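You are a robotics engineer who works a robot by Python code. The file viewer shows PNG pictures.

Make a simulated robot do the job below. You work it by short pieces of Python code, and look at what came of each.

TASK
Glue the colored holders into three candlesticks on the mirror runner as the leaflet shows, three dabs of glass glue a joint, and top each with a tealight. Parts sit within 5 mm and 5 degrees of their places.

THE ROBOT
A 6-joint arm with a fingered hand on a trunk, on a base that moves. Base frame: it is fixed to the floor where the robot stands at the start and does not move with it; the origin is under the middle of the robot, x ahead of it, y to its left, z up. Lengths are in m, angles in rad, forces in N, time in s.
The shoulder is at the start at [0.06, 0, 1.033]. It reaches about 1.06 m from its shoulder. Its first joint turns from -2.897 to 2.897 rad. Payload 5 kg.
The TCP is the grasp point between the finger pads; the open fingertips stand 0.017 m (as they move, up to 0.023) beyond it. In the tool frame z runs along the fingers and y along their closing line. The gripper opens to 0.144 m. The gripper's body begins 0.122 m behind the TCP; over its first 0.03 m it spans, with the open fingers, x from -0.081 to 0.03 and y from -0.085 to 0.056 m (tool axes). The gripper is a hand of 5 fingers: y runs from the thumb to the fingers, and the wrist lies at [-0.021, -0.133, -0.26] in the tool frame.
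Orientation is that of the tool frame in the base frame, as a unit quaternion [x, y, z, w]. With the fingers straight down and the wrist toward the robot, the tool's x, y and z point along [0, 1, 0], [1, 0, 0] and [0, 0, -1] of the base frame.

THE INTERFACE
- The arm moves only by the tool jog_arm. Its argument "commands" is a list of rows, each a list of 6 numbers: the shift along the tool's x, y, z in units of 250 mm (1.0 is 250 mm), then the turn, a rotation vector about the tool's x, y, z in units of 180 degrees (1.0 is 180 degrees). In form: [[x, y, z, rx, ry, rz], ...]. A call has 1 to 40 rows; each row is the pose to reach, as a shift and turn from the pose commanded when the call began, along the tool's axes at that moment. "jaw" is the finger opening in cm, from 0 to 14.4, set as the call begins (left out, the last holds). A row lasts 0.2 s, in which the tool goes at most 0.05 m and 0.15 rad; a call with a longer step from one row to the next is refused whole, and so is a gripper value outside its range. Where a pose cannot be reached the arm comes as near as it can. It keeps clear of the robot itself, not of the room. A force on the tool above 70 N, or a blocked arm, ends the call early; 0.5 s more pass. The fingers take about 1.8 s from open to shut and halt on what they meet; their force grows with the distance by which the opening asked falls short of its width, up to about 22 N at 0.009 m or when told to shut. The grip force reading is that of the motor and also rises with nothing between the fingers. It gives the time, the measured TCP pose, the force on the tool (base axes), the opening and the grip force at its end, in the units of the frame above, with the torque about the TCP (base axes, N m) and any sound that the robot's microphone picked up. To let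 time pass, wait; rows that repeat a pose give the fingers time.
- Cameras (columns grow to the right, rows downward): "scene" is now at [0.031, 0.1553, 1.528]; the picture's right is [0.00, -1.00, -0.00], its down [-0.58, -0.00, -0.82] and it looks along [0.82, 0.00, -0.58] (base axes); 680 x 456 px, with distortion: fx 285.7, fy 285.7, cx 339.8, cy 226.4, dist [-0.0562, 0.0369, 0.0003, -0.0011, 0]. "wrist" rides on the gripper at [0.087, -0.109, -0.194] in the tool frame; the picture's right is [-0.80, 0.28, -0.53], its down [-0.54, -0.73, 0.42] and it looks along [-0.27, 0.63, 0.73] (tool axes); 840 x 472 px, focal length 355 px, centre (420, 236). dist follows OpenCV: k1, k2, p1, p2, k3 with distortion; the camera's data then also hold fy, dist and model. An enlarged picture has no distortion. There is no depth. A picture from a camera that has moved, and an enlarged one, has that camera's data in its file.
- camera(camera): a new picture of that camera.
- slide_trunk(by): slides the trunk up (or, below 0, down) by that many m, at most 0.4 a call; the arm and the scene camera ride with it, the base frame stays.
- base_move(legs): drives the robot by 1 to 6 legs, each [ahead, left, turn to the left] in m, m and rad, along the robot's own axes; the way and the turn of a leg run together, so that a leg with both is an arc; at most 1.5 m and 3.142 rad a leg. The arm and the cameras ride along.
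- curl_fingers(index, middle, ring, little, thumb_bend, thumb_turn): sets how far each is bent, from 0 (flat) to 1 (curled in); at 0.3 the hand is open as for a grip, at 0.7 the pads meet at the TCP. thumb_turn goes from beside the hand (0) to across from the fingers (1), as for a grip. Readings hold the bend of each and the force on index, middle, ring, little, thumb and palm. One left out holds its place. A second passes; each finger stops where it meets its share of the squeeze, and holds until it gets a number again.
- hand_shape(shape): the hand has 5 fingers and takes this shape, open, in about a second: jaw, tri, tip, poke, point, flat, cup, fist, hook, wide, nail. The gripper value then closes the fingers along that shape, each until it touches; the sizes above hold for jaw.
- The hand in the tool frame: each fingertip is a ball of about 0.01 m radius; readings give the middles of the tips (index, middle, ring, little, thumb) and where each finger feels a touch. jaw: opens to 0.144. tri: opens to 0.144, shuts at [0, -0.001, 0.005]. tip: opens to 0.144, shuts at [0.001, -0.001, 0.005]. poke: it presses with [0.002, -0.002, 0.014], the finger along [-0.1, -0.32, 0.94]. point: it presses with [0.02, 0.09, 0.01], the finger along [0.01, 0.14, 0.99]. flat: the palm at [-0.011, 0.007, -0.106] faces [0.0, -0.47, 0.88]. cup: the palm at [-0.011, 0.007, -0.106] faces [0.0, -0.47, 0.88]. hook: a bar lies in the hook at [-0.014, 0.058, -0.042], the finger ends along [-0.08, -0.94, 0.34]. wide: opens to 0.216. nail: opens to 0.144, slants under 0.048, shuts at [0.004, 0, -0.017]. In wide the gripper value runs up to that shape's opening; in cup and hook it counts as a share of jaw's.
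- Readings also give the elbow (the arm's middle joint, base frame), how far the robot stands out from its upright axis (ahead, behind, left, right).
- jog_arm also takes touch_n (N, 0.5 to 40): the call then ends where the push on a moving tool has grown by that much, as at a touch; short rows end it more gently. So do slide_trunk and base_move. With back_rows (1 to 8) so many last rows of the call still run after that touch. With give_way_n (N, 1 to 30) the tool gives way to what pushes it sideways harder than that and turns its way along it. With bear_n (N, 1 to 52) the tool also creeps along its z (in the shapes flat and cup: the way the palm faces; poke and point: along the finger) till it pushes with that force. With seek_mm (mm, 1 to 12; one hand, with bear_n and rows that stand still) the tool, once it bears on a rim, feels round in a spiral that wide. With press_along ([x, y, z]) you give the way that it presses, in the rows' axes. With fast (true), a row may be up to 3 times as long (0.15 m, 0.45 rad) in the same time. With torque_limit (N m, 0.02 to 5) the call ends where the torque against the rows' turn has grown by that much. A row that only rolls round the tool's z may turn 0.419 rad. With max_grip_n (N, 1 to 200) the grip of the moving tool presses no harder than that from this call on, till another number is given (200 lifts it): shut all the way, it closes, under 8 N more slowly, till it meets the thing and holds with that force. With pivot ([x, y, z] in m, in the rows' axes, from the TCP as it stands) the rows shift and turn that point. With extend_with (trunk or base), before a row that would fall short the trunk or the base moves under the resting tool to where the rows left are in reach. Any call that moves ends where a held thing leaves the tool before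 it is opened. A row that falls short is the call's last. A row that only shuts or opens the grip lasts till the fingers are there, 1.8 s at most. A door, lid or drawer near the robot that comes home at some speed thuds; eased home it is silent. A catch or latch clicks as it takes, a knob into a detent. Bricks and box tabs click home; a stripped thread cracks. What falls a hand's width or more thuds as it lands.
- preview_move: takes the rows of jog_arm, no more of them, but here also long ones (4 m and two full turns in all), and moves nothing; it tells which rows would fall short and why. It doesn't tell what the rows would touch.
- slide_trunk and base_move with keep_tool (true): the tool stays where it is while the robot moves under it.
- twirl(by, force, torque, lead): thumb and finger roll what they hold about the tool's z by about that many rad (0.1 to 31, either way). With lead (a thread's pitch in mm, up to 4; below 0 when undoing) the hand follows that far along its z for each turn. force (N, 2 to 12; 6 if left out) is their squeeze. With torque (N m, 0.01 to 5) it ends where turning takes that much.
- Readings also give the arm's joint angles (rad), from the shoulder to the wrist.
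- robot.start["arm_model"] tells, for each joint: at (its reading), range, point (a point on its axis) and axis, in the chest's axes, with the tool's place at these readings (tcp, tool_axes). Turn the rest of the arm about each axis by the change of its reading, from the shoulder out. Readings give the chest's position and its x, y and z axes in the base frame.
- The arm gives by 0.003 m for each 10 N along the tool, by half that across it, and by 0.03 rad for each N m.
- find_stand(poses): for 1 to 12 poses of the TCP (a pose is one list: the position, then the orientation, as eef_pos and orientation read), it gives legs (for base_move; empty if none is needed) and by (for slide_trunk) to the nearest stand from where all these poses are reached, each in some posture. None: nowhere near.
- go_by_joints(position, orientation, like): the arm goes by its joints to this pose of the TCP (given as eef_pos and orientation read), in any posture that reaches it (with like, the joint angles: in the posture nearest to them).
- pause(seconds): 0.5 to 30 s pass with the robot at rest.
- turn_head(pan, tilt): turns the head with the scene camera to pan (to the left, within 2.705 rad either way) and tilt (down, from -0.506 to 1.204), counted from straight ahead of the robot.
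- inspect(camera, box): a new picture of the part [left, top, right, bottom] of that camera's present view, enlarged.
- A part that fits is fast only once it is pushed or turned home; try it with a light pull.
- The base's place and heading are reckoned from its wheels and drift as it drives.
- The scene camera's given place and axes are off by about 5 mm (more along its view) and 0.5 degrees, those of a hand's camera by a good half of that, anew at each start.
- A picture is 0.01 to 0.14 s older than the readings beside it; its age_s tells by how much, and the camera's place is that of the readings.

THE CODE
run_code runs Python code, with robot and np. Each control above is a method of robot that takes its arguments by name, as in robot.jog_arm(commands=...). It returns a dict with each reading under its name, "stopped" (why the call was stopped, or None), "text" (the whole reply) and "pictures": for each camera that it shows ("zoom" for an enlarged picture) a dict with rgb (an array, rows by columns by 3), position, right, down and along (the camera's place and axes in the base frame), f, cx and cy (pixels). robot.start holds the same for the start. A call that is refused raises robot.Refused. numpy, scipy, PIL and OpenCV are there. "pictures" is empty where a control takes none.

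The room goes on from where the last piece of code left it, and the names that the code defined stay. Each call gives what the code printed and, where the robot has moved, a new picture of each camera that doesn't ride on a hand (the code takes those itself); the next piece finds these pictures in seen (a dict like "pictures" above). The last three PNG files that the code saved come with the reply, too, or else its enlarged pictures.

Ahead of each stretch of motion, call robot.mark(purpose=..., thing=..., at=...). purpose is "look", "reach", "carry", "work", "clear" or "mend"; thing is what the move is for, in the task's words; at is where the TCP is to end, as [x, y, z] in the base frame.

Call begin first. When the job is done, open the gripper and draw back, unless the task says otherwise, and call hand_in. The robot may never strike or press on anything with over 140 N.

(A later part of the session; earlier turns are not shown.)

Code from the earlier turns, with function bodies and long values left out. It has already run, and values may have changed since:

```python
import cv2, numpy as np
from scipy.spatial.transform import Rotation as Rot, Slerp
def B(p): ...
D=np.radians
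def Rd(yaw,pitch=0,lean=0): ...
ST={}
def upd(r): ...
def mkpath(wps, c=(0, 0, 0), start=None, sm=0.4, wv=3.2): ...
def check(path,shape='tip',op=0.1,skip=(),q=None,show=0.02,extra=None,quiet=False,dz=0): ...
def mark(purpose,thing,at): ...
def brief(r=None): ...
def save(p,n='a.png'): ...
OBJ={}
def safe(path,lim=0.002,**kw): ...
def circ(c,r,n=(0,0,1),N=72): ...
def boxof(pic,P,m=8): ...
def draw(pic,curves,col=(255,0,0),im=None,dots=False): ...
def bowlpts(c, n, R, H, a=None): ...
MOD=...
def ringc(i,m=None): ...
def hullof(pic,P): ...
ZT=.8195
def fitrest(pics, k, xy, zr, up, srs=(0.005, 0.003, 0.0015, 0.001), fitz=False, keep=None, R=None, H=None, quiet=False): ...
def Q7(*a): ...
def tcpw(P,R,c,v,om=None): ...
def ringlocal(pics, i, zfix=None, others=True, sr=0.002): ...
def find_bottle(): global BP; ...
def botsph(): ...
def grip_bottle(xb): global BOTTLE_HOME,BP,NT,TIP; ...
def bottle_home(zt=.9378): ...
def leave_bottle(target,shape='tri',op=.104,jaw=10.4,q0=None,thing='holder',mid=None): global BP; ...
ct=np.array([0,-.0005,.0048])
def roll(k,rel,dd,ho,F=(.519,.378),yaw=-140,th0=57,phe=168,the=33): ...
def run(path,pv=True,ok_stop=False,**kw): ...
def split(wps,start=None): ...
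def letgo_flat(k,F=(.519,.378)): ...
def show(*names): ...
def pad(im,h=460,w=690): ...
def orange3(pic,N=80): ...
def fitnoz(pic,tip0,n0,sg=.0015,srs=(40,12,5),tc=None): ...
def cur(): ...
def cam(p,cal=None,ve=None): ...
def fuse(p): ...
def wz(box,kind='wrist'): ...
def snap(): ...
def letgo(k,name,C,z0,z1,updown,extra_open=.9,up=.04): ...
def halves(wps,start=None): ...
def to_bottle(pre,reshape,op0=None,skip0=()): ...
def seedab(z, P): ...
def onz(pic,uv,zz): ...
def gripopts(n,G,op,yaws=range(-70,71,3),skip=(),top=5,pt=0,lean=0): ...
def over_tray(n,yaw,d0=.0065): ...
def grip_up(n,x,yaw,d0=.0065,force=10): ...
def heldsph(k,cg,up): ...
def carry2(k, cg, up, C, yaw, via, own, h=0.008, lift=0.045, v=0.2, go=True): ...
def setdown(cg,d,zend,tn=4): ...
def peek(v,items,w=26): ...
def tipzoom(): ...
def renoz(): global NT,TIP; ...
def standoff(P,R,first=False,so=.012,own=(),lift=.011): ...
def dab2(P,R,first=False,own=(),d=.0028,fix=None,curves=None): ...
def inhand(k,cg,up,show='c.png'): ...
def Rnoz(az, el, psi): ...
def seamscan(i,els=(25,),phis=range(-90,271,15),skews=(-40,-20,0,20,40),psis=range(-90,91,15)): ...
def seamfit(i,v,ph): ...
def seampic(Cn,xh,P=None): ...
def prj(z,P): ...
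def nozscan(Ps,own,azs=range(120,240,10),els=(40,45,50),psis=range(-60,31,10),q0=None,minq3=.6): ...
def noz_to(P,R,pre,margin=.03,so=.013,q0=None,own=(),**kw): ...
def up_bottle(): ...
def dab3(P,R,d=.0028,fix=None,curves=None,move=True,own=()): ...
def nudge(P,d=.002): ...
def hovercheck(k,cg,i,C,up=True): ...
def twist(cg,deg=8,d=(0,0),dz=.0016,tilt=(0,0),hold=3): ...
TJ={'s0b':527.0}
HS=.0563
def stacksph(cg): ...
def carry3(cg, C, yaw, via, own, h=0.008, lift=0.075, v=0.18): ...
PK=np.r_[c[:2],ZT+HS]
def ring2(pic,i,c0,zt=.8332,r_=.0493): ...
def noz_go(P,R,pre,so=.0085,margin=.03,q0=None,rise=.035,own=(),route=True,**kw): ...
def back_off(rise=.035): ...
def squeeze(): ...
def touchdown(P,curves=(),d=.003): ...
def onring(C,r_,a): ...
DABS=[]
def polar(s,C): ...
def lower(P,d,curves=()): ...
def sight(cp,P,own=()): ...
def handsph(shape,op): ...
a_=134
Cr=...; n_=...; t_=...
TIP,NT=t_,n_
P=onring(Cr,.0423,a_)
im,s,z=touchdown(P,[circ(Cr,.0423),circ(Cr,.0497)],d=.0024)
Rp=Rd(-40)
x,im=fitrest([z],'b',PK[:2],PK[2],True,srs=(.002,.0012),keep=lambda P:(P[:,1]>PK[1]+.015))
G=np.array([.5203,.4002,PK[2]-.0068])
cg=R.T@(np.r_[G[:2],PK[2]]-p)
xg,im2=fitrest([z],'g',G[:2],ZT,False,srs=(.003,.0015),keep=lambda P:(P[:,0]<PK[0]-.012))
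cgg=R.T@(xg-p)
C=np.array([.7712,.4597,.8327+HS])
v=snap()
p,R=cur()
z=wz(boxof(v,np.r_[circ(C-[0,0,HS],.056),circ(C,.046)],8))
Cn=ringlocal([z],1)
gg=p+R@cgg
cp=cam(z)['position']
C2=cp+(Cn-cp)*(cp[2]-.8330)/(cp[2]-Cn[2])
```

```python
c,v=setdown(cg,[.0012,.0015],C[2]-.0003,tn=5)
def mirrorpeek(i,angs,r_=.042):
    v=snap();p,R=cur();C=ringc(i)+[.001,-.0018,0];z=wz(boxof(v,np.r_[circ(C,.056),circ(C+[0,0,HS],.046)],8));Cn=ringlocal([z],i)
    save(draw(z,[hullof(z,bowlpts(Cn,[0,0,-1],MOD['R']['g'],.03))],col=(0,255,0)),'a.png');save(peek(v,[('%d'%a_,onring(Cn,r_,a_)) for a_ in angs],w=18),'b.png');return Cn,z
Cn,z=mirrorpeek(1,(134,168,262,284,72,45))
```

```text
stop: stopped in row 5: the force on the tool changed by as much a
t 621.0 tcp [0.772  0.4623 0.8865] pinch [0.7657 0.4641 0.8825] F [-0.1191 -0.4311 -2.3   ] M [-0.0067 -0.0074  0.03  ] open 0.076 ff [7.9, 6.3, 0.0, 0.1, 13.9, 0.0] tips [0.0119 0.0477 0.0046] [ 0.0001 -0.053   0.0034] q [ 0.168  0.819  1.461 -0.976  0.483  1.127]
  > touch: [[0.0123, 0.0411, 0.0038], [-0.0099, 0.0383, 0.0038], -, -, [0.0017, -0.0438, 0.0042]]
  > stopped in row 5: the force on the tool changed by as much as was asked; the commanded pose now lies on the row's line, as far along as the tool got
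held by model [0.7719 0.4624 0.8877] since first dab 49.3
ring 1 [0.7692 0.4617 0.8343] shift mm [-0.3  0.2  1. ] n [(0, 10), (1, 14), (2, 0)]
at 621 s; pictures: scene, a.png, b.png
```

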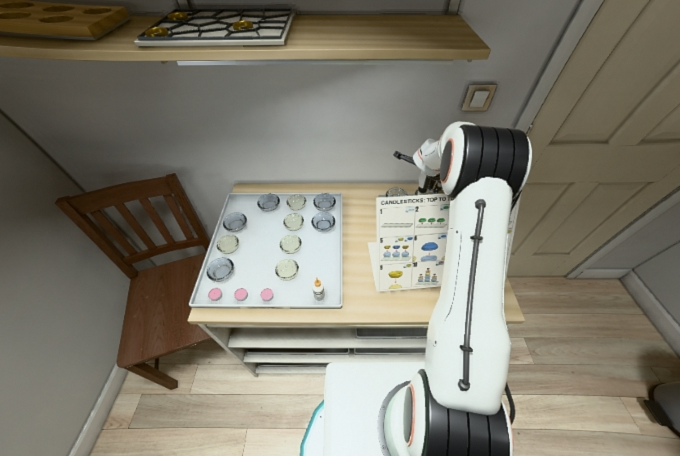

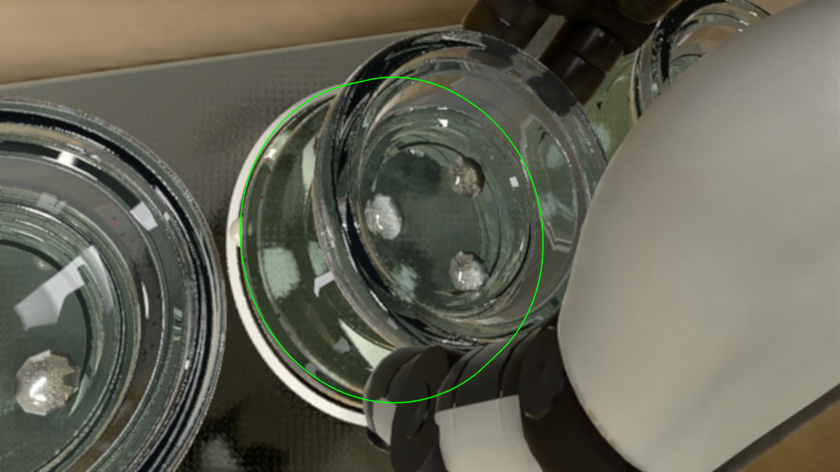

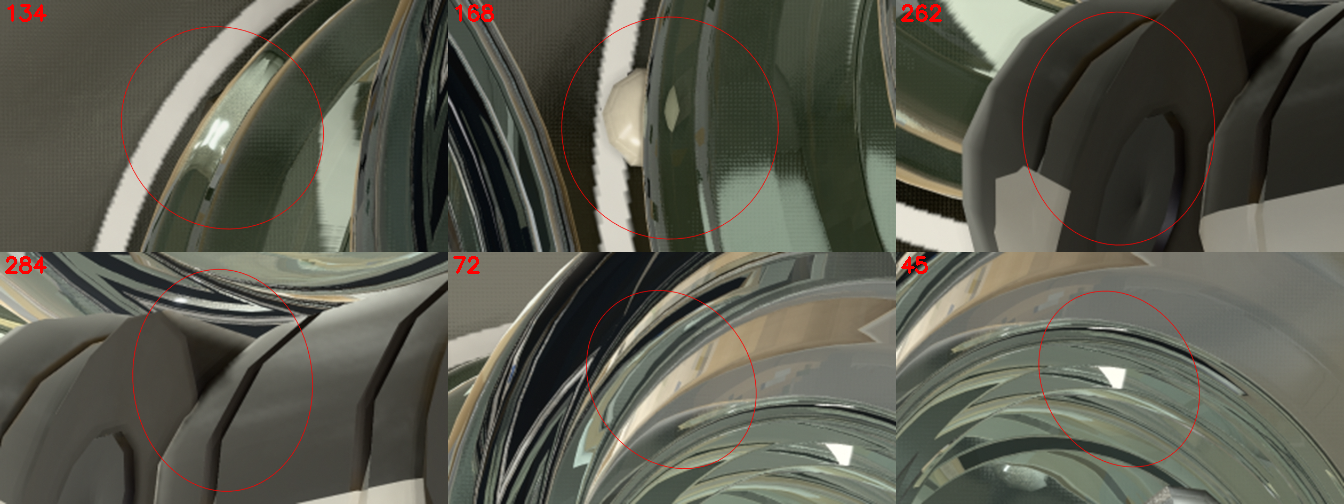

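```python
cgg2=cgg*[1,1,1];twist(cgg2,-9,(0,-.0005),dz=.0028,tilt=(.3,0),hold=4)
Cn,z=mirrorpeek(1,(134,168,262))
```

```text
t 622.7 tcp [0.7736 0.4595 0.8857] pinch [0.7676 0.4623 0.8817] F [-1.1003 -0.624   3.2   ] M [-0.0357  0.0052  0.17  ] open 0.076 ff [6.8, 5.9, 0.0, 0.0, 13.9, 0.0] tips [0.0119 0.0477 0.0046] [ 0.0001 -0.053   0.0034] q [ 0.143  0.841  1.424 -1.037  0.607  1.257]
  > mean force: [-0.49, 0.64, 2.16]
  > touch: [[0.0124, 0.041, 0.003], [-0.0097, 0.0396, 0.0035], -, -, [0.0009, -0.0444, 0.0042]]
ring 1 [0.7689 0.4618 0.8337] shift mm [-0.6  0.3  0.4] n [(0, 8), (1, 8), (2, 0)]
at 623 s; pictures: scene, a.png, b.png
```

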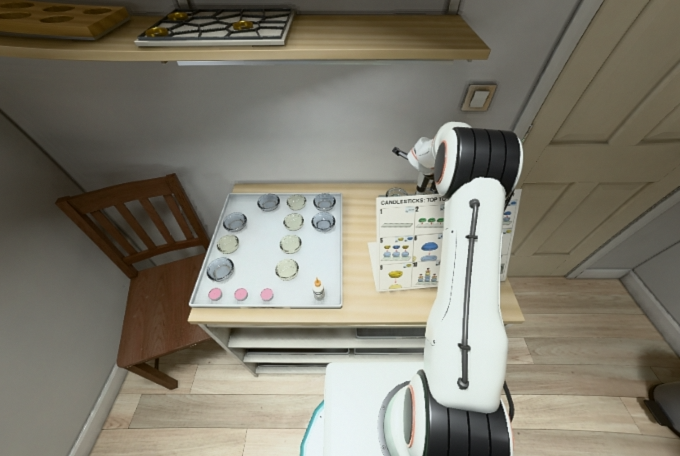

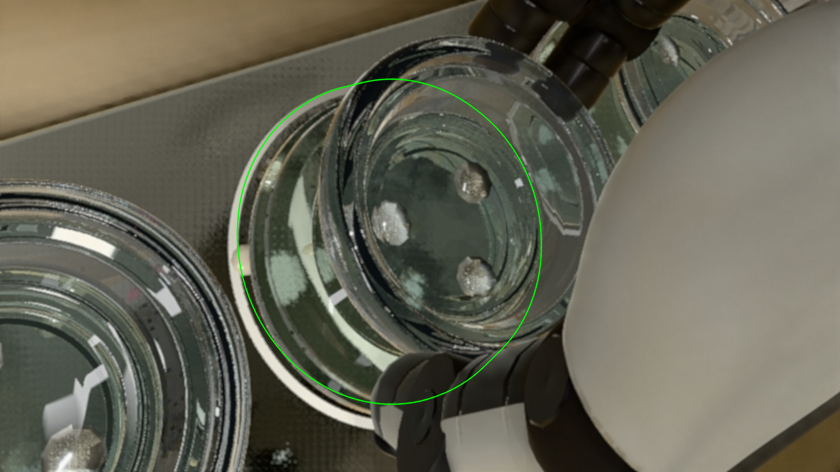

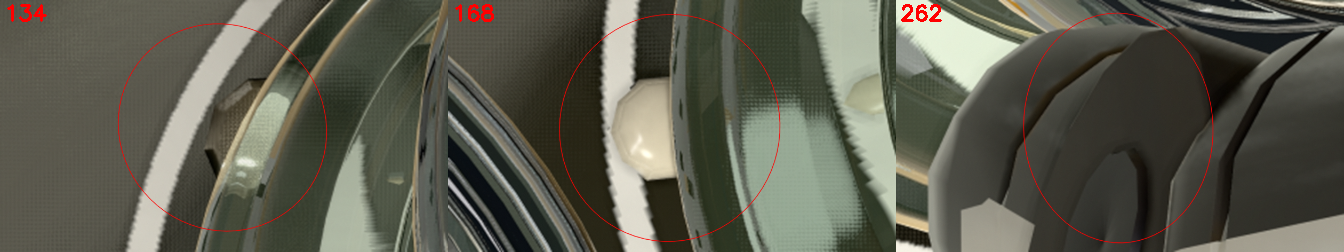

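```python
pre=letgo('b','s1b',[.7708,.4598],.862,.890,1);OBJ['s1']=[.7708,.4598,.046,.833,.863,-1];TJ['s1']=622.7
p0,R0=cur();run(mkpath([(p0+[0,0,.03],R0,.09),(p0+[0,-.012,.05],Rd(-36),.12)]));brief()
v=snap();z=wz(boxof(v,np.r_[circ([.771,.46,.833],.056),circ([.771,.46,.889],.046)],8));Cn=ring2(z,1,np.array([.771,.4597,.833]),.833,.0492);save(draw(z,[hullof(z,bowlpts(Cn,[0,0,-1],MOD['R']['g'],.03))],col=(0,255,0)),'a.png')
save(peek(v,[('%d'%a_,onring(Cn,.042,a_)) for a_ in (134,168,262,284,72,45)],w=16),'b.png')
```

```text
open 0.097 [0.0, 0.1, 0.0, 0.0, 0.0, 0.0]
t 627.0 tcp [0.7732 0.4488 0.9336] pinch [0.7672 0.452  0.9289] F [-0.9443 -0.8991  0.2   ] M [-0.0156  0.0275  0.    ] open 0.097 ff [0.0, 0.1, 0.0, 0.0, 0.0, 0.0] tips [0.0137 0.0581 0.0058] [-0.0002 -0.0602  0.0035] q [ 0.183  0.705  1.529 -0.871  0.471  0.963]
ring 1 [0.7712 0.4596 0.8331] n 48
at 627 s; pictures: scene, a.png, b.png
```

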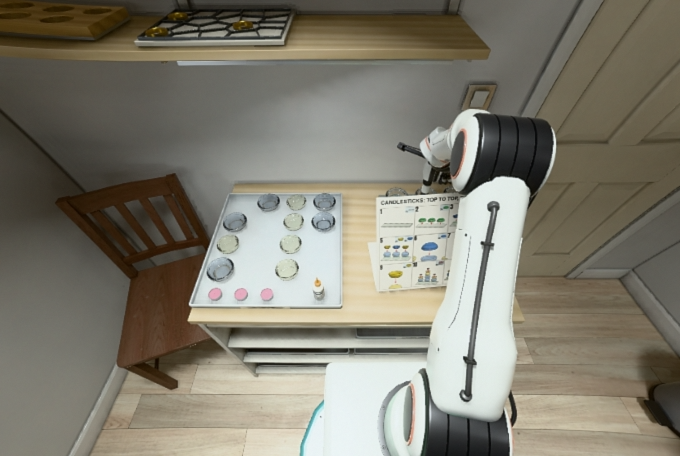

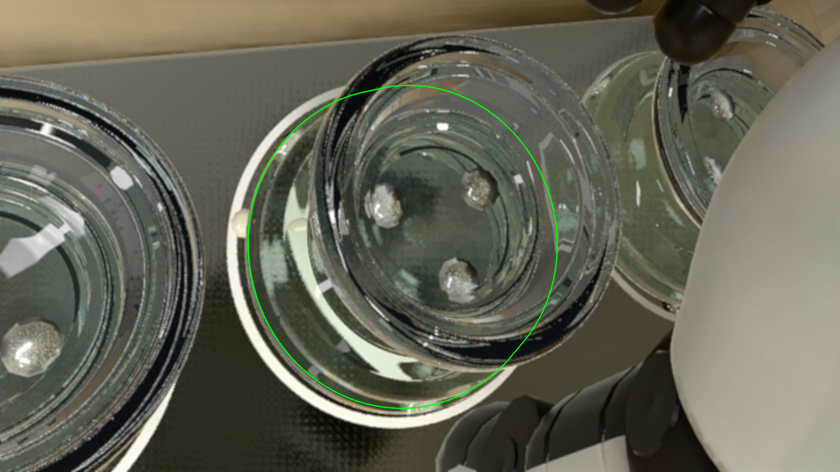

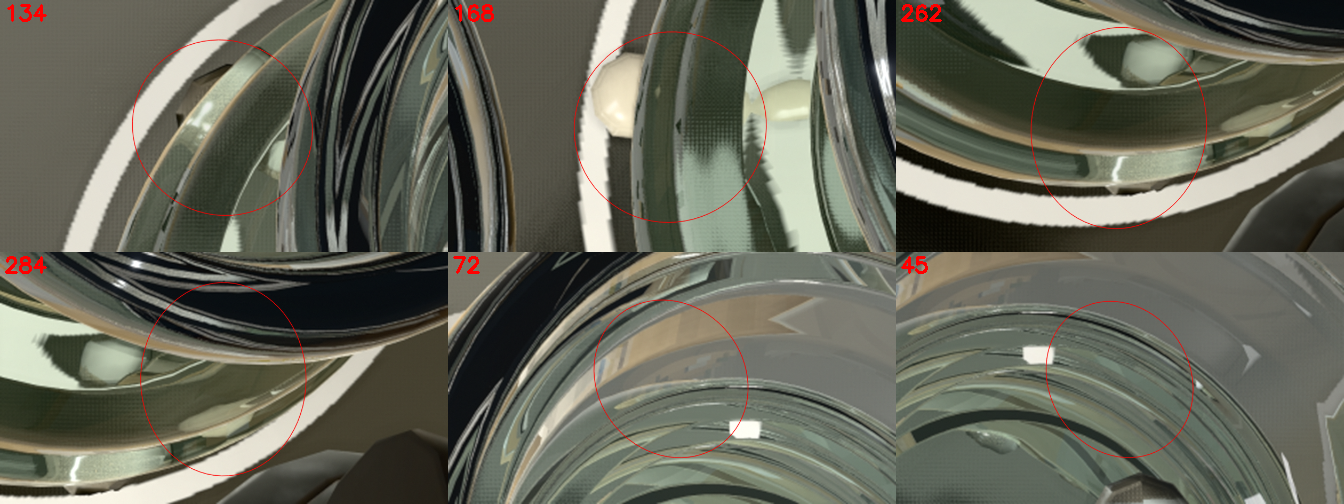

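```python
sav=dict(OBJ);del OBJ['s0'],OBJ['s0b'];C0=np.array([.6603,.458,.8327])
OBJ['pb']=[.383,.265,.0433,.853,.8805,1];OBJ['pg']=[.383,.265,.046,.824,.854,-1]
for a_ in (75,90,195,210,264,300):
    P=onring(C0,.0423,a_);oo=nozscan([P],('mirror',),azs=range(120,250,10),els=(36,40),psis=range(-50,21,10),minq3=.6)
    print(a_,[o[:4]+(o[6][2],) for o in oo[:6]])
OBJ.clear();OBJ.update(sav)
```

```text
75 [(0.0152, 220, 36, -10, 1.3), (0.0131, 230, 36, 0, 1.2), (0.0126, 220, 40, 0, 1.0), (0.0116, 210, 40, -10, 1.1), (0.0114, 230, 40, 0, 1.2), (0.0109, 210, 36, -10, 1.1)]
90 [(0.0194, 210, 40, -10, 1.1), (0.0174, 220, 36, -10, 1.2), (0.0167, 210, 36, -10, 1.1), (0.0149, 200, 40, -10, 0.9), (0.0148, 230, 40, 0, 1.2), (0.0128, 240, 40, 10, 1.2)]
195 [(0.0172, 190, 40, -30, 1.4), (0.0162, 200, 40, -20, 1.4), (0.0162, 190, 40, -20, 1.2), (0.0161, 170, 40, -20, 0.7), (0.0156, 170, 36, -30, 1.1), (0.0156, 160, 36, -30, 0.9)]
210 [(0.0162, 200, 40, -20, 1.4), (0.0162, 170, 40, -20, 0.8), (0.0156, 170, 36, -30, 1.2), (0.0156, 160, 36, -30, 1.0), (0.0155, 150, 36, -30, 0.7), (0.0147, 180, 40, -20, 1.1)]
264 [(0.0116, 140, 36, -40, 0.9), (0.0051, 160, 40, -40, 1.3), (0.0051, 150, 36, -40, 1.1), (0.0048, 170, 40, -50, 1.6), (0.0038, 140, 40, -40, 0.8), (0.0037, 150, 40, -40, 1.1)]
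300 []
at 627 s; pictures: none, as the robot has not moved
```

```python
Rp=Rd(-38);G=np.array([.6590,.4565,.889-.0068]);mark('mend','left candlestick, free its one-dab mirror joint',G)
pa=mkpath([(G+[0,0,.046],Rp,.15),(G+[0,0,.03],Rp,.08)],ct);safe(pa,shape='tri',op=.0966,lim=.002);run(pa)
v=snap();z=wz(boxof(v,np.r_[circ([.66,.457,.833],.056),circ([.66,.457,.889],.046)],8));Cn=ring2(z,0,np.array([.6598,.4562,.833]),.833,.0492)
x,im=fitrest([z],'b',G[:2],.889,True,srs=(.002,.0012),keep=lambda P:(P[:,1]>G[1]+.015));save(im[0],'a.png')
G[:2]=(Cn[:2]+[-.0005,.0008]+x[:2])/2;print(G)
run(mkpath([(G+[0,0,.008],Rp,.06),(G,Rp,.025)],ct,sm=.2),pv=False)
upd(robot.jog_arm(commands=[[0]*6]*3,jaw=0,max_grip_n=22));brief();v0=snap();bx=boxof(v0,np.r_[circ([.66,.457,.833],.075),circ([.66,.457,.889],.046)],8);save(wz(bx),'b.png')
p,R=cur();pa=[(p,Rot.from_euler('z',D(-a)).as_matrix()@R) for a in np.arange(1,7.1,1)]
run(pa,pv=False,torque_limit=.9,ok_stop=True);brief();p2,R2=cur();print('turned',np.degrees(Rot.from_matrix(R2@R.T).as_rotvec()))
v=snap();save(wz(bx),'c.png')
```

```text
rows 7 ikerr 0.0000 maxdq 0.06 q_end [-0.01  0.73  1.52 -1.02  0.6   1.22] |q6|min 0.48 {'s0b': (0.0164, 'ttip', 6)}
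ring 0 [0.659  0.4561 0.8328] n 39
rest [0.6579 0.4569 0.889 ] n [45] rms 0.59
[0.6582 0.4569 0.8822]
t 631.9 tcp [0.6598 0.4572 0.8887] pinch [0.655  0.4614 0.8838] F [2.0294 0.4601 0.2   ] M [-0.0067 -0.0074 -0.03  ] open 0.0771 ff [11.0, 10.6, 0.0, 0.0, 20.9, 0.0] tips [0.0126 0.0503 0.0059] [ 0.0001 -0.0495  0.0039] q [-0.007  0.784  1.518 -1.065  0.564  1.286]
  > mean force: [0.8, -0.29, 0.12]
  > touch: [[0.0126, 0.0422, 0.0058], [-0.0097, 0.0413, 0.0047], -, -, [0.001, -0.0417, 0.0037]]
t 634.0 tcp [0.6597 0.4567 0.8875] pinch [0.654  0.4612 0.8828] F [0.186  0.5054 0.2   ] M [ 0.0431 -0.0119  0.02  ] open 0.0763 ff [11.7, 10.0, 0.0, 0.0, 21.7, 0.0] tips [0.0129 0.049  0.0062] [ 0.0016 -0.0508  0.0033] q [-0.026  0.806  1.478 -1.082  0.674  1.353]
  > touch: [[0.0134, 0.0423, 0.0064], [-0.0098, 0.0412, 0.0051], -, -, [0.002, -0.0432, 0.0042]]
turned [-0.0443 -0.0387 -6.9999]
at 634 s; pictures: scene, a.png, b.png, c.png
```

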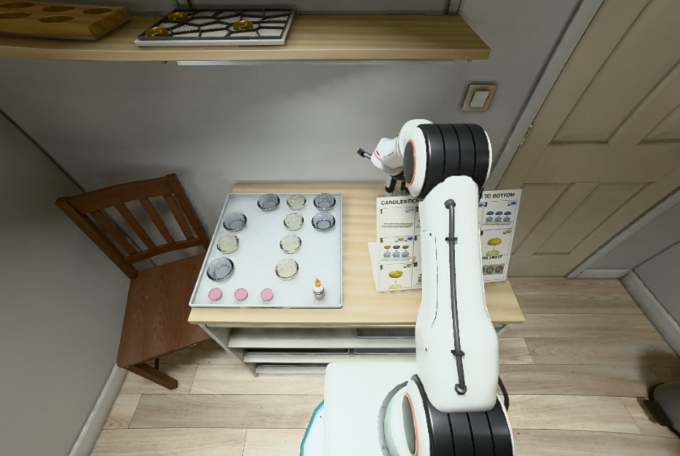

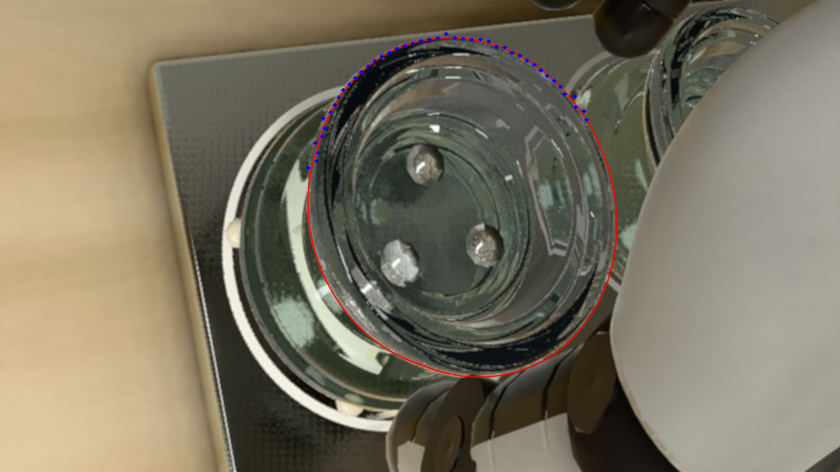

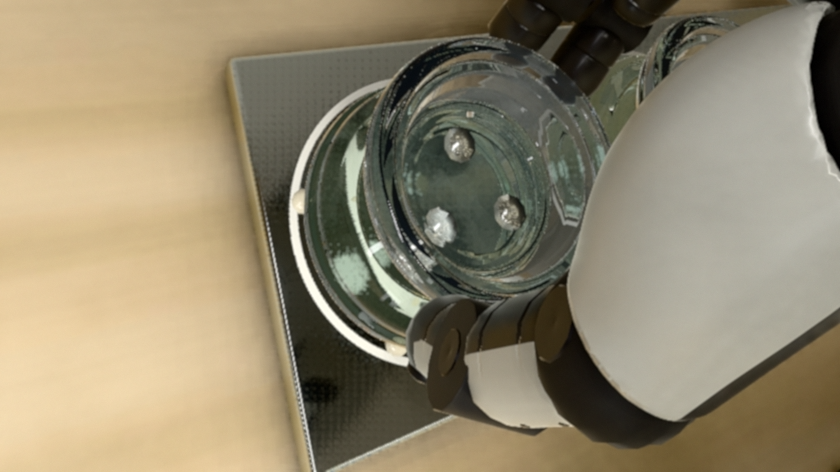

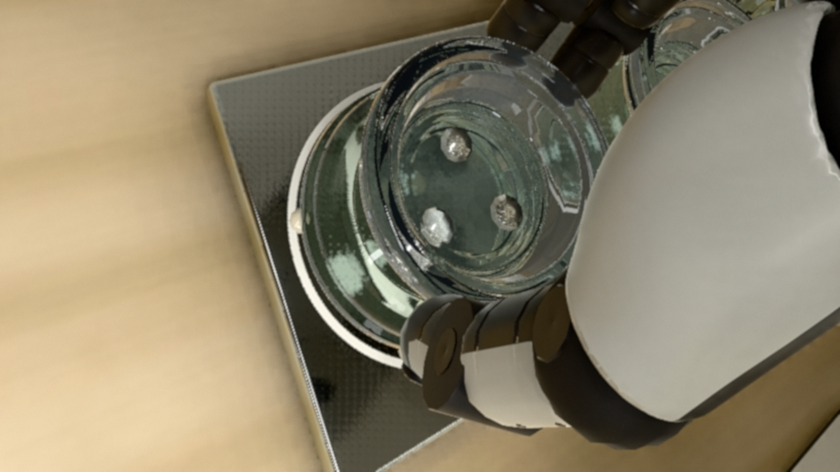

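```python
del OBJ['s0'],OBJ['s0b'];snap();p,R=cur();cg=np.array([0,.0004,-.0012]);PK=np.array([.381,.266,.8240+HS]);DABS=[]
carry3(cg,PK,-45,[(.56,.435,.935),(.46,.38,.935),(.385,.272,.93)],('trayrim',),lift=.03);brief()
c,v=setdown(cg,[0,0],PK[2],tn=5)
pre=letgo('b','pb',c[:2],.853,.8805,1);OBJ['pg']=[c[0],c[1],.046,.824,.854,-1];PK=c.copy()
v=snap();z=wz(boxof(v,np.r_[circ(np.r_[c[:2],.824],.052),circ(c,.046)],8));save(z,'b.png')
to_bottle(pre,False);brief()
xb,im=find_bottle();im=grip_bottle(xb);save(im,'a.png')
```

```text
rows 17 ikerr 0.0000 maxdq 0.07 q_end [-0.6   0.6   1.86 -1.2   0.94  1.86] |q6|min 0.68 {'b5': (0.0093, 'held', 14), 'y4': (0.0214, 'held', 14), 's1b': (0.018, 'mtip', 0), 's1': (0.0179, 'held', 0)}
t 638.4 tcp [0.3814 0.2664 0.886 ] pinch [0.3759 0.2702 0.8808] F [ 0.8252  0.468  -2.9   ] M [-0.0141 -0.0007 -0.01  ] open 0.0763 ff [6.9, 7.1, 0.0, 0.1, 14.2, 0.1] tips [0.0129 0.049  0.0062] [ 0.0002 -0.0513  0.0042] q [-0.604  0.604  1.857 -1.201  0.946  1.868]
  > touch: [[0.0126, 0.0417, 0.0065], [-0.0097, 0.0407, 0.0063], -, -, [0.0004, -0.0425, 0.0046]]
stop: stopped in row 4: the force on the tool changed by as much a
t 639.7 tcp [0.3822 0.2663 0.8815] pinch [0.3768 0.2701 0.8769] F [-0.5128  0.3272 -2.    ] M [-0.0572  0.0112  0.03  ] open 0.0768 ff [7.0, 7.5, 0.0, 0.0, 14.1, 0.1] tips [0.0129 0.0491 0.0049] [ 0.0002 -0.0513  0.0042] q [-0.604  0.611  1.855 -1.203  0.942  1.874]
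  > touch: [[0.0126, 0.0424, 0.0061], [-0.0097, 0.0405, 0.0059], -, -, [-0.0006, -0.0433, 0.005]]
  > stopped in row 4: the force on the tool changed by as much as was asked; the commanded pose now lies on the row's line, as far along as the tool got
held by model [0.3818 0.267  0.8829] 
open 0.096 [0.1, 0.1, 0.0, 0.0, 0.0, 0.0]
rows 24 ikerr 0.0000 maxdq 0.16 q_end [-0.88  0.31  2.   -0.71  0.95 -0.9 ] |q6|min 0.31 {'pb': (0.0113, 'mtip', 0)}
rows 20 ikerr 0.0000 maxdq 0.09 q_end [-1.39  0.86  2.1  -1.37  1.68 -2.45] |q6|min 0.97 {}
t 651.4 tcp [0.372  0.0232 0.9033] pinch [0.3727 0.0303 0.9077] F [ 0.2229 -0.2008 -0.9   ] M [ 0.0357 -0.0052 -0.04  ] open 0.0649 ff [0.0, 0.0, 0.0, 0.1, 0.0, 0.0] tips [0.0135 0.0433 0.0062] [-0.0001 -0.0444  0.004 ] q [-1.393  0.86   2.094 -1.365  1.679 -2.454]
bottle [0.3809 0.0853 0.9374] shift mm [-2.2  0.5] 80
rows 7 ikerr 0.0000 maxdq 0.03 q_end [-1.25  0.96  2.02 -1.48  1.63 -2.42] |q6|min 1.63 {'table': (0.0062, 'lPIP', 6), 'trayrim': (0.0147, 'rDIP', 6)}
t 656.2 tcp [0.3842 0.0815 0.8686] pinch [0.3827 0.089  0.8729] F [-0.684  -0.4606 -0.5   ] M [-0.0372  0.0335  0.02  ] open 0.0259 ff [2.7, 3.0, 0.0, 0.1, 5.6, 0.1] tips [0.0127 0.0214 0.0058] [ 0.0005 -0.0268  0.0043] q [-1.248  0.956  2.032 -1.484  1.62  -2.423]
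  > mean force: [-0.19, -0.09, 0.3]
  > touch: [[0.012, 0.0133, 0.0045], [-0.0122, 0.0156, 0.0054], -, -, [-0.0001, -0.017, 0.0043]]
nozzle tip [ 0.0656 -0.0007 -0.0232] e 21.7 side 0.3 n 80 rms 0.28 world [0.3838 0.0844 0.9382]
at 656 s; pictures: scene, b.png, a.png
```

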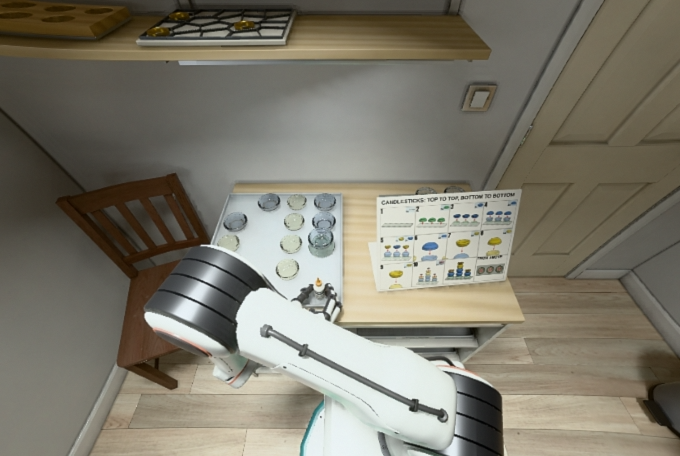

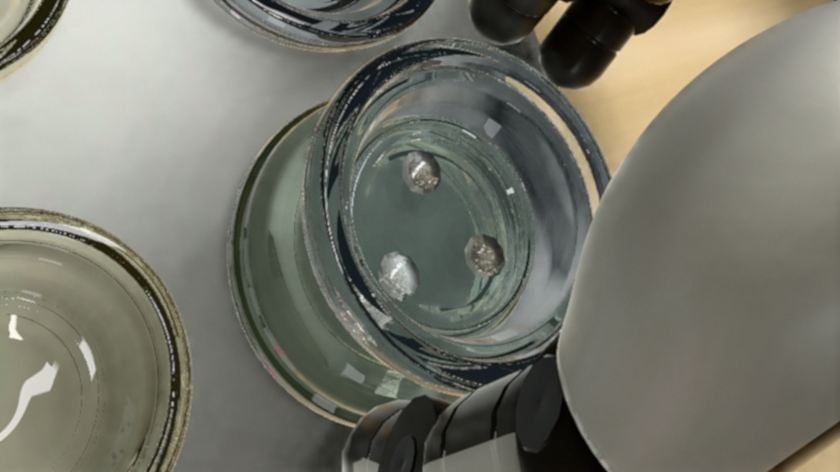

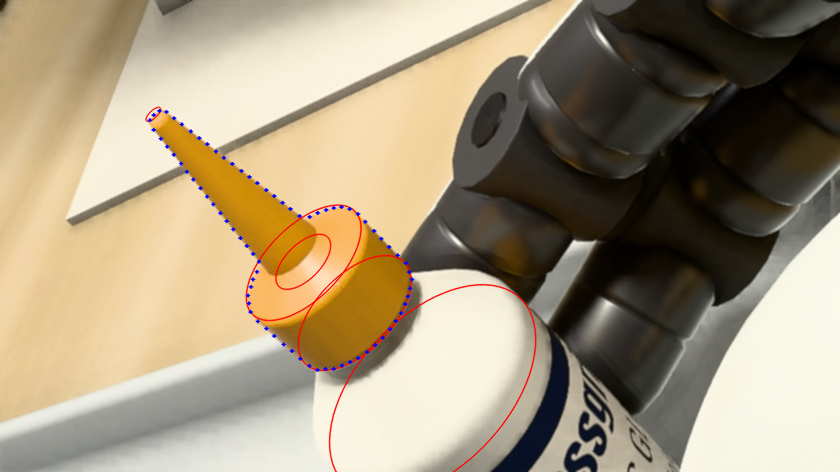

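```python
OBJ['pb'][3:5]=[.8555,.883];OBJ['pg'][3:5]=[.8266,.856]
PLAN=[(263,(139,36,-38)),(202,(190,38,-22)),(80,(220,37,-9))]
for a_,o in PLAN:
    P=onring(C0,.0423,a_);R=Rnoz(*o);check([(P-R@NT*s_-R@TIP,R) for s_ in (.017,.009,.002)],'tri',.03,extra=botsph()[2:],skip=('mirror',),show=.02,q=Q7(.1,1.1,1.1,-1.5,.9,0))
a_,o=PLAN[0];R=Rnoz(*o);P=onring(C0,.0423,a_);mark('mend','glass glue, fresh dabs on the left ring',P-R@TIP)
noz_go(P,R,up_bottle(),margin=.04,rise=.05);brief();squeeze()
v=snap();z=wz(boxof(v,circ(C0,.056),6));Cr=ring2(z,0,C0,.8327,.0497);save(draw(z,[circ(Cr,.0497),circ(Cr,.0423),onring(Cr,.0423,a_)]),'a.png');save(v,'b.png')
```

```text
rows 3 ikerr 0.0000 maxdq 0.81 q_end [-0.22  1.23  1.   -1.66  1.73  0.53] |q6|min 1.71 {'s1b': (0.0098, 'iBack2', 0)}
rows 3 ikerr 0.0000 maxdq 0.54 q_end [-0.22  1.03  1.37 -1.76  1.05  0.55] |q6|min 1.04 {'s1b': (0.0055, 'held', 0)}
rows 3 ikerr 0.0000 maxdq 0.25 q_end [-0.09  1.07  1.24 -1.74  0.66  0.26] |q6|min 0.65 {'wall': (0.0107, 'lPIP', 0), 's1b': (0.018, 'tBack', 2)}
rows 38 ikerr 0.0000 maxdq 0.12 q_end [-0.21  1.21  1.03 -1.66  1.72  0.54] |q6|min 1.64 {'mirror': (0.0137, 'held', 37), 's1b': (0.0108, 'iBack2', 35)}
t 665.1 tcp [0.7002 0.3745 0.88  ] pinch [0.7    0.3727 0.8718] F [ 0.1038 -0.6318 -1.    ] M [0.0141 0.0007 0.02  ] open 0.025 ff [1.7, 3.1, 0.0, 0.0, 5.1, 0.1] tips [0.0127 0.0214 0.0058] [ 0.     -0.025   0.0047] q [-0.215  1.194  1.065 -1.662  1.709  0.567]
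  > touch: [[0.0119, 0.0146, 0.0046], [-0.0117, 0.0152, 0.0062], -, -, [0.0, -0.0172, 0.004]]
nozzle tip [ 0.0644 -0.0014 -0.0254] e 23.2 side -0.1 n 80 rms 0.31 world [0.6569 0.4106 0.8398]
ring 0 [0.6613 0.4573 0.833 ] n 58
at 666 s; pictures: scene, a.png, b.png
```

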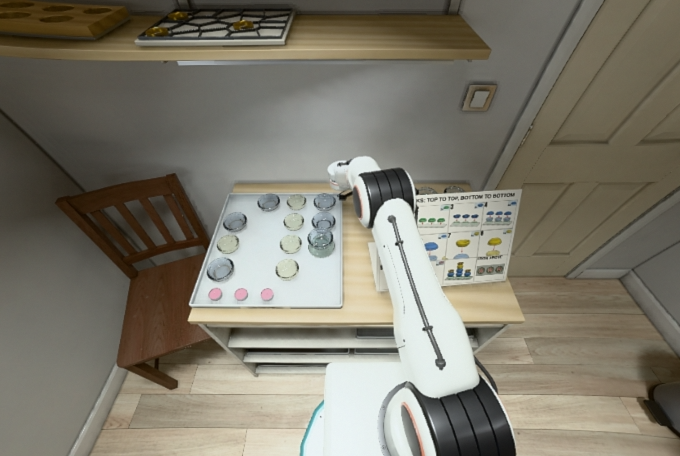

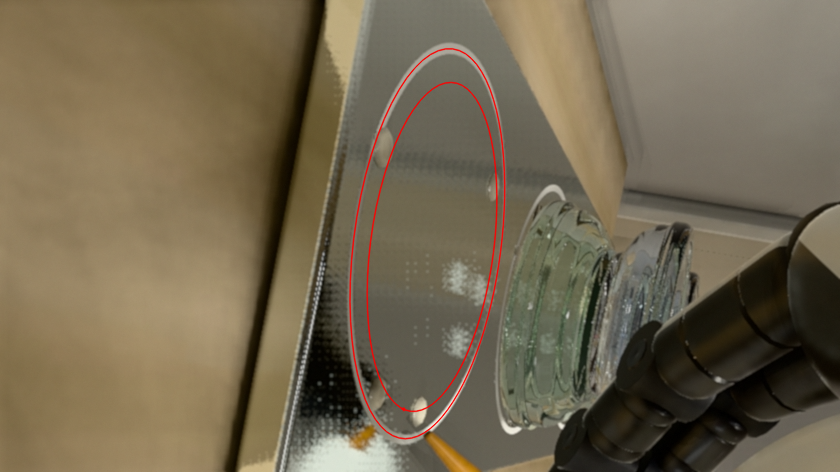

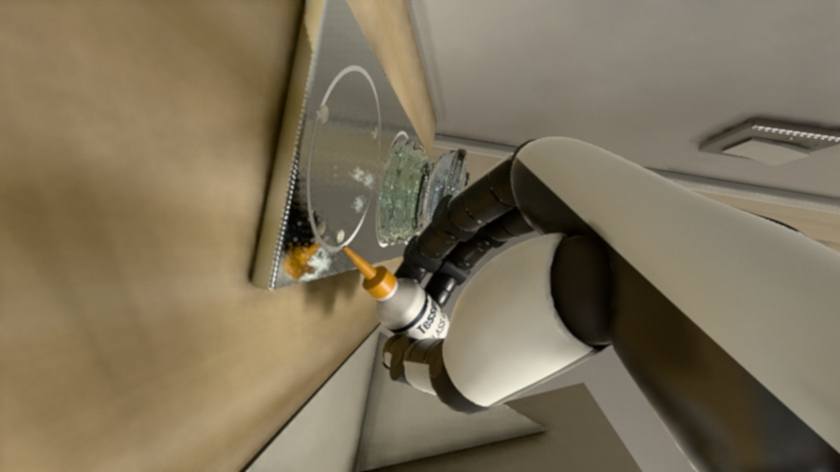

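```python
DABS=[];ims=[]
def ringdab(a_,Cr):
    P=onring(Cr,.0423,a_);im,s,z=touchdown(P,[circ(Cr,.0423),circ(Cr,.0497)],d=.0022)
    if s is not None: polar(s,Cr)
    return im,s,P
im,s,P=ringdab(260,Cr);save(im,'a.png')
for o in ((178,38,-24),(182,38,-26),(175,38,-22),(185,40,-26)):
    P_=onring(Cr,.0423,200);R=Rnoz(*o);print(o,end=' ');check([(P_-R@NT*s_-R@TIP,R) for s_ in (.017,.009,.002)],'tri',.03,extra=botsph()[2:],skip=('mirror',),show=.02)
```

```text
off axis mm [ 2.4  0.5 -2.2]
t 666.8 tip-P [ 1.7 -0.4  1.5] F [0.63, -0.11, -0.94]
  dab seen, area 2104 off mm [15.3  0.9  0. ]
  r 41.5 angle -79
(178, 38, -24) rows 3 ikerr 0.0000 maxdq 0.46 q_end [-0.24  1.12  1.2  -1.69  1.27  0.44] |q6|min 1.26 {'s1b': (0.0069, 'held', 0)}
(182, 38, -26) rows 3 ikerr 0.0000 maxdq 0.55 q_end [-0.24  1.06  1.32 -1.77  1.18  0.56] |q6|min 1.16 {'s1b': (0.0054, 'held', 0)}
(175, 38, -22) rows 3 ikerr 0.0000 maxdq 0.37 q_end [-0.24  1.17  1.09 -1.63  1.36  0.34] |q6|min 1.34 {'s1b': (0.0085, 'held', 0)}
(185, 40, -26) rows 3 ikerr 0.0000 maxdq 0.56 q_end [-0.24  1.06  1.35 -1.84  1.17  0.59] |q6|min 1.15 {'s1b': (0.0088, 'held', 0)}
at 667 s; pictures: scene, a.png
```

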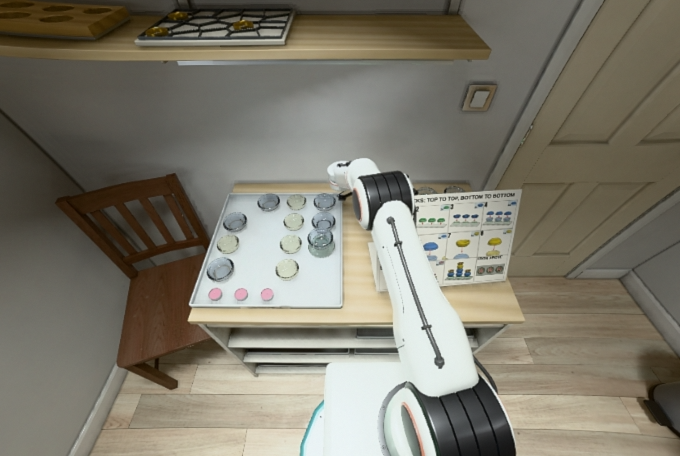

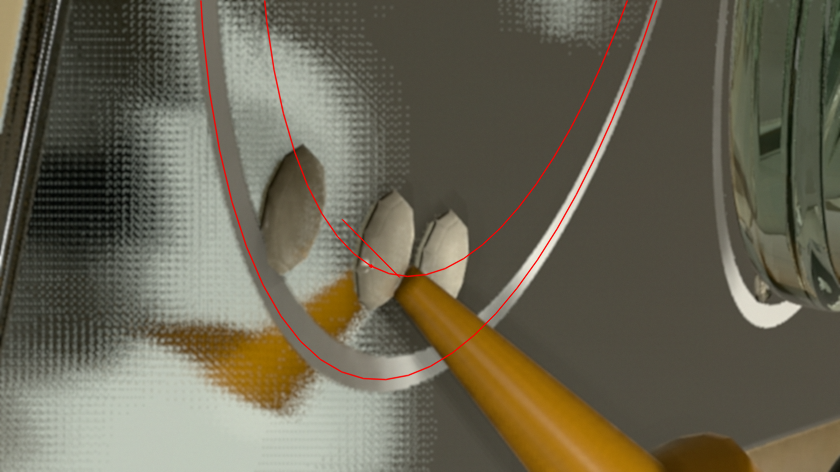

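```python
def nextdab(a_,o,C,i,pre,route=False,rise=.012,margin=.022):
    R=Rnoz(*o);P=onring(C,.0423,a_);noz_go(P,R,pre,route=route,rise=rise,margin=margin,jaw=0,max_grip_n=4);squeeze()
    v=snap();z=wz(boxof(v,circ(C,.056),6));Cr=ring2(z,i,C,.8327,.0497);save(draw(z,[circ(Cr,.0497),circ(Cr,.0423),onring(Cr,.0423,a_)]),'b.png');return Cr
p0,R0=cur();Cr=nextdab(200,(172,40,-21),Cr,0,[(p0+[-.003,-.002,.016],R0,.05)])
im,s,P=ringdab(200,Cr);save(im,'a.png')
```

```text
rows 9 ikerr 0.0000 maxdq 0.06 q_end [-0.24  1.22  0.99 -1.64  1.47  0.25] |q6|min 1.47 {'mirror': (0.0161, 'held', 8), 's1b': (0.0152, 'mtip', 6)}
nozzle tip [ 0.0651  0.0006 -0.0245] e 22.5 side 1.2 n 80 rms 0.39 world [0.6296 0.4426 0.8376]
ring 0 [0.662  0.4575 0.8331] n 66
  off axis mm [-1.  -0.5  1.1]
t 670.6 tip-P [1.7 1.1 0.2] F [0.37, 0.06, -0.65]
  dab seen, area 6036 off mm [-8.  -5.4  0. ]
  r 51.7 angle -157
at 671 s; pictures: scene, b.png, a.png
```

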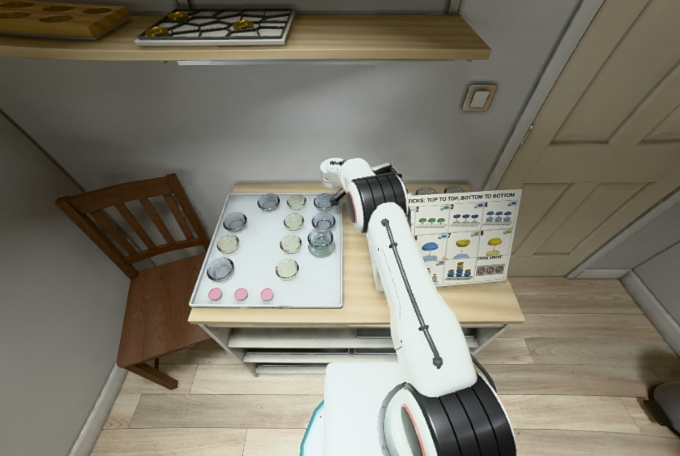

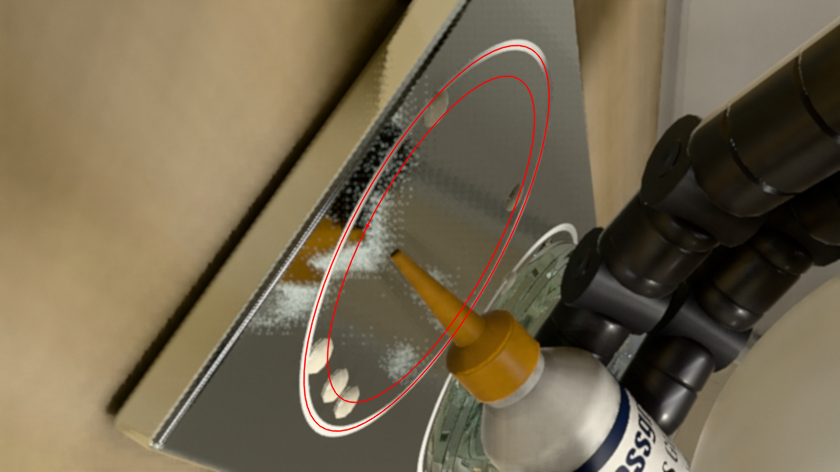

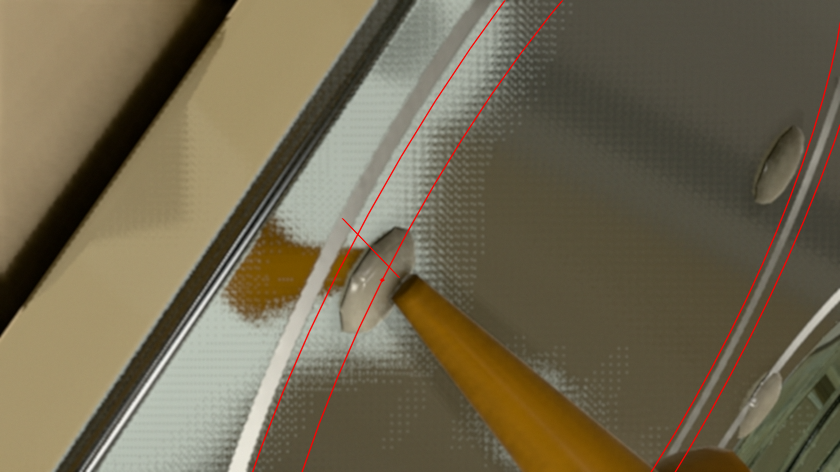

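```python
p0,R0=cur();Cr=nextdab(80,(220,37,-9),np.array([.6605,.458,.8327]),0,[(p0+[-.003,0,.018],R0,.05)],rise=.012)
im,s,P=ringdab(80,Cr);save(im,'a.png')
v=snap();z=wz(boxof(v,circ(C0,.056),6));Cr=ring2(z,0,Cr,.8327,.0497);save(draw(z,[circ(Cr,.0497),circ(Cr,.0423)]),'b.png')
```

```text
rows 12 ikerr 0.0000 maxdq 0.12 q_end [-0.09  1.07  1.23 -1.71  0.67  0.2 ] |q6|min 0.67 {'wall': (0.0112, 'lPIP', 9), 'mirror': (0.0143, 'held', 11), 's1b': (0.0152, 'held', 4)}
nozzle tip [ 0.064  -0.0006 -0.0272] e 24.5 side 0.3 n 76 rms 0.37 world [0.6715 0.5026 0.8405]
ring 0 [0.6606 0.4578 0.832 ] n 79
  off axis mm [ 1.9  1.5 -3.5]
t 675.3 tip-P [-0.   0.7  0.8] F [-0.27, 0.02, -0.79]
  dab seen, area 5421 off mm [-0.   0.1  0. ]
  r 42.4 angle 80
ring 0 [0.6594 0.4577 0.832 ] n 78
at 675 s; pictures: scene, a.png, b.png
```

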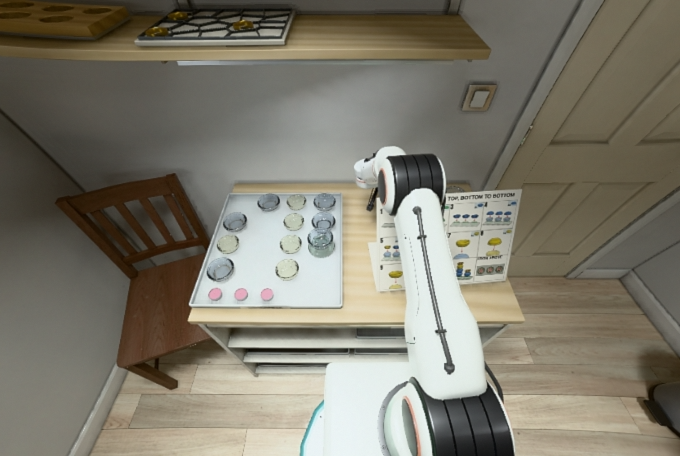

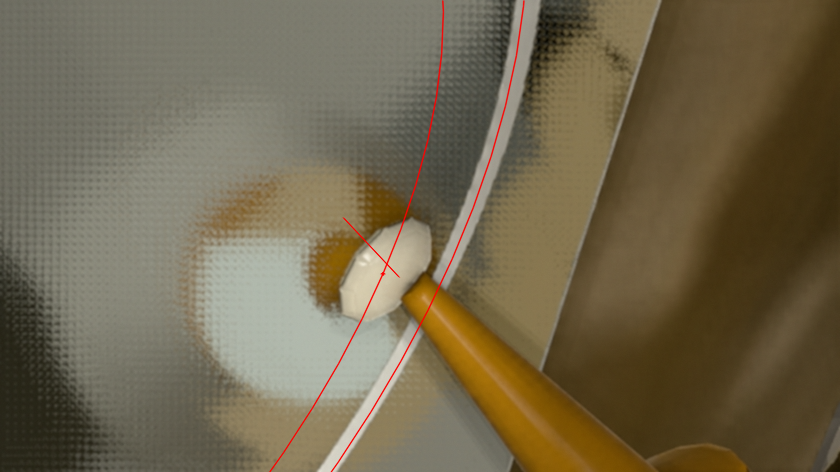

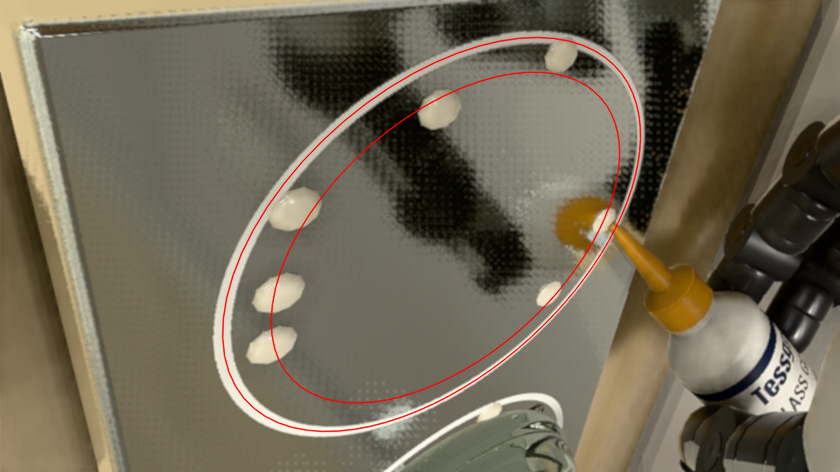

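```python
bottle_home()
Rp=Rd(-45);G=PK-[0,0,.0068]
leave_bottle([tcpw(G+[0,0,.07],Rp,ct,.2),tcpw(G+[0,0,.034],Rp,ct,.1)],op=.0966,jaw=9.7,thing='green and blue pair',q0=Q7(-.6,.6,1.9,-1.2,.9,1.8));brief()
v=snap();z=wz(boxof(v,np.r_[circ(np.r_[PK[:2],.8266],.052),circ(PK,.046)],8))
x,im=fitrest([z],'b',PK[:2],PK[2],True,srs=(.002,.0012),keep=lambda P:(P[:,1]>PK[1]+.015));xg,im2=fitrest([z],'g',PK[:2],.8266,False,srs=(.003,.0015),keep=lambda P:(P[:,0]<PK[0]-.012))
save(draw(z,[hullof(z,bowlpts(xg,[0,0,-1],MOD['R']['g'],.03))],col=(0,255,0),im=im[0]),'a.png');print(ST['r']['time']-DABS[0])
```

```text
after row 40 of 50 off mm [ 3.  -0.4  0.1] rad 0.002 t 684.2
stop: stopped in row 3: the force on the tool changed by as much a
bottle tip [0.3814 0.0829 0.9391] t 687.9
rows 46 ikerr 0.0000 maxdq 0.16 q_end [-0.6   0.55  1.86 -1.18  0.98  1.8 ] |q6|min 0.98 {}
t 700.6 tcp [0.3835 0.268  0.9132] pinch [0.3785 0.2712 0.909 ] F [0.7731 0.1112 0.2   ] M [0.055  0.0312 0.01  ] open 0.0932 ff [0.1, 0.0, 0.0, 0.0, 0.1, 0.0] tips [0.0118 0.0578 0.0055] [-0.0003 -0.0603  0.003 ] q [-0.599  0.548  1.861 -1.173  0.979  1.799]
rest [0.379  0.2666 0.8829] n [43] rms 0.54
rest [0.38   0.2662 0.8266] n [51] rms 0.64
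33.80000000000007
at 701 s; pictures: scene, a.png
```

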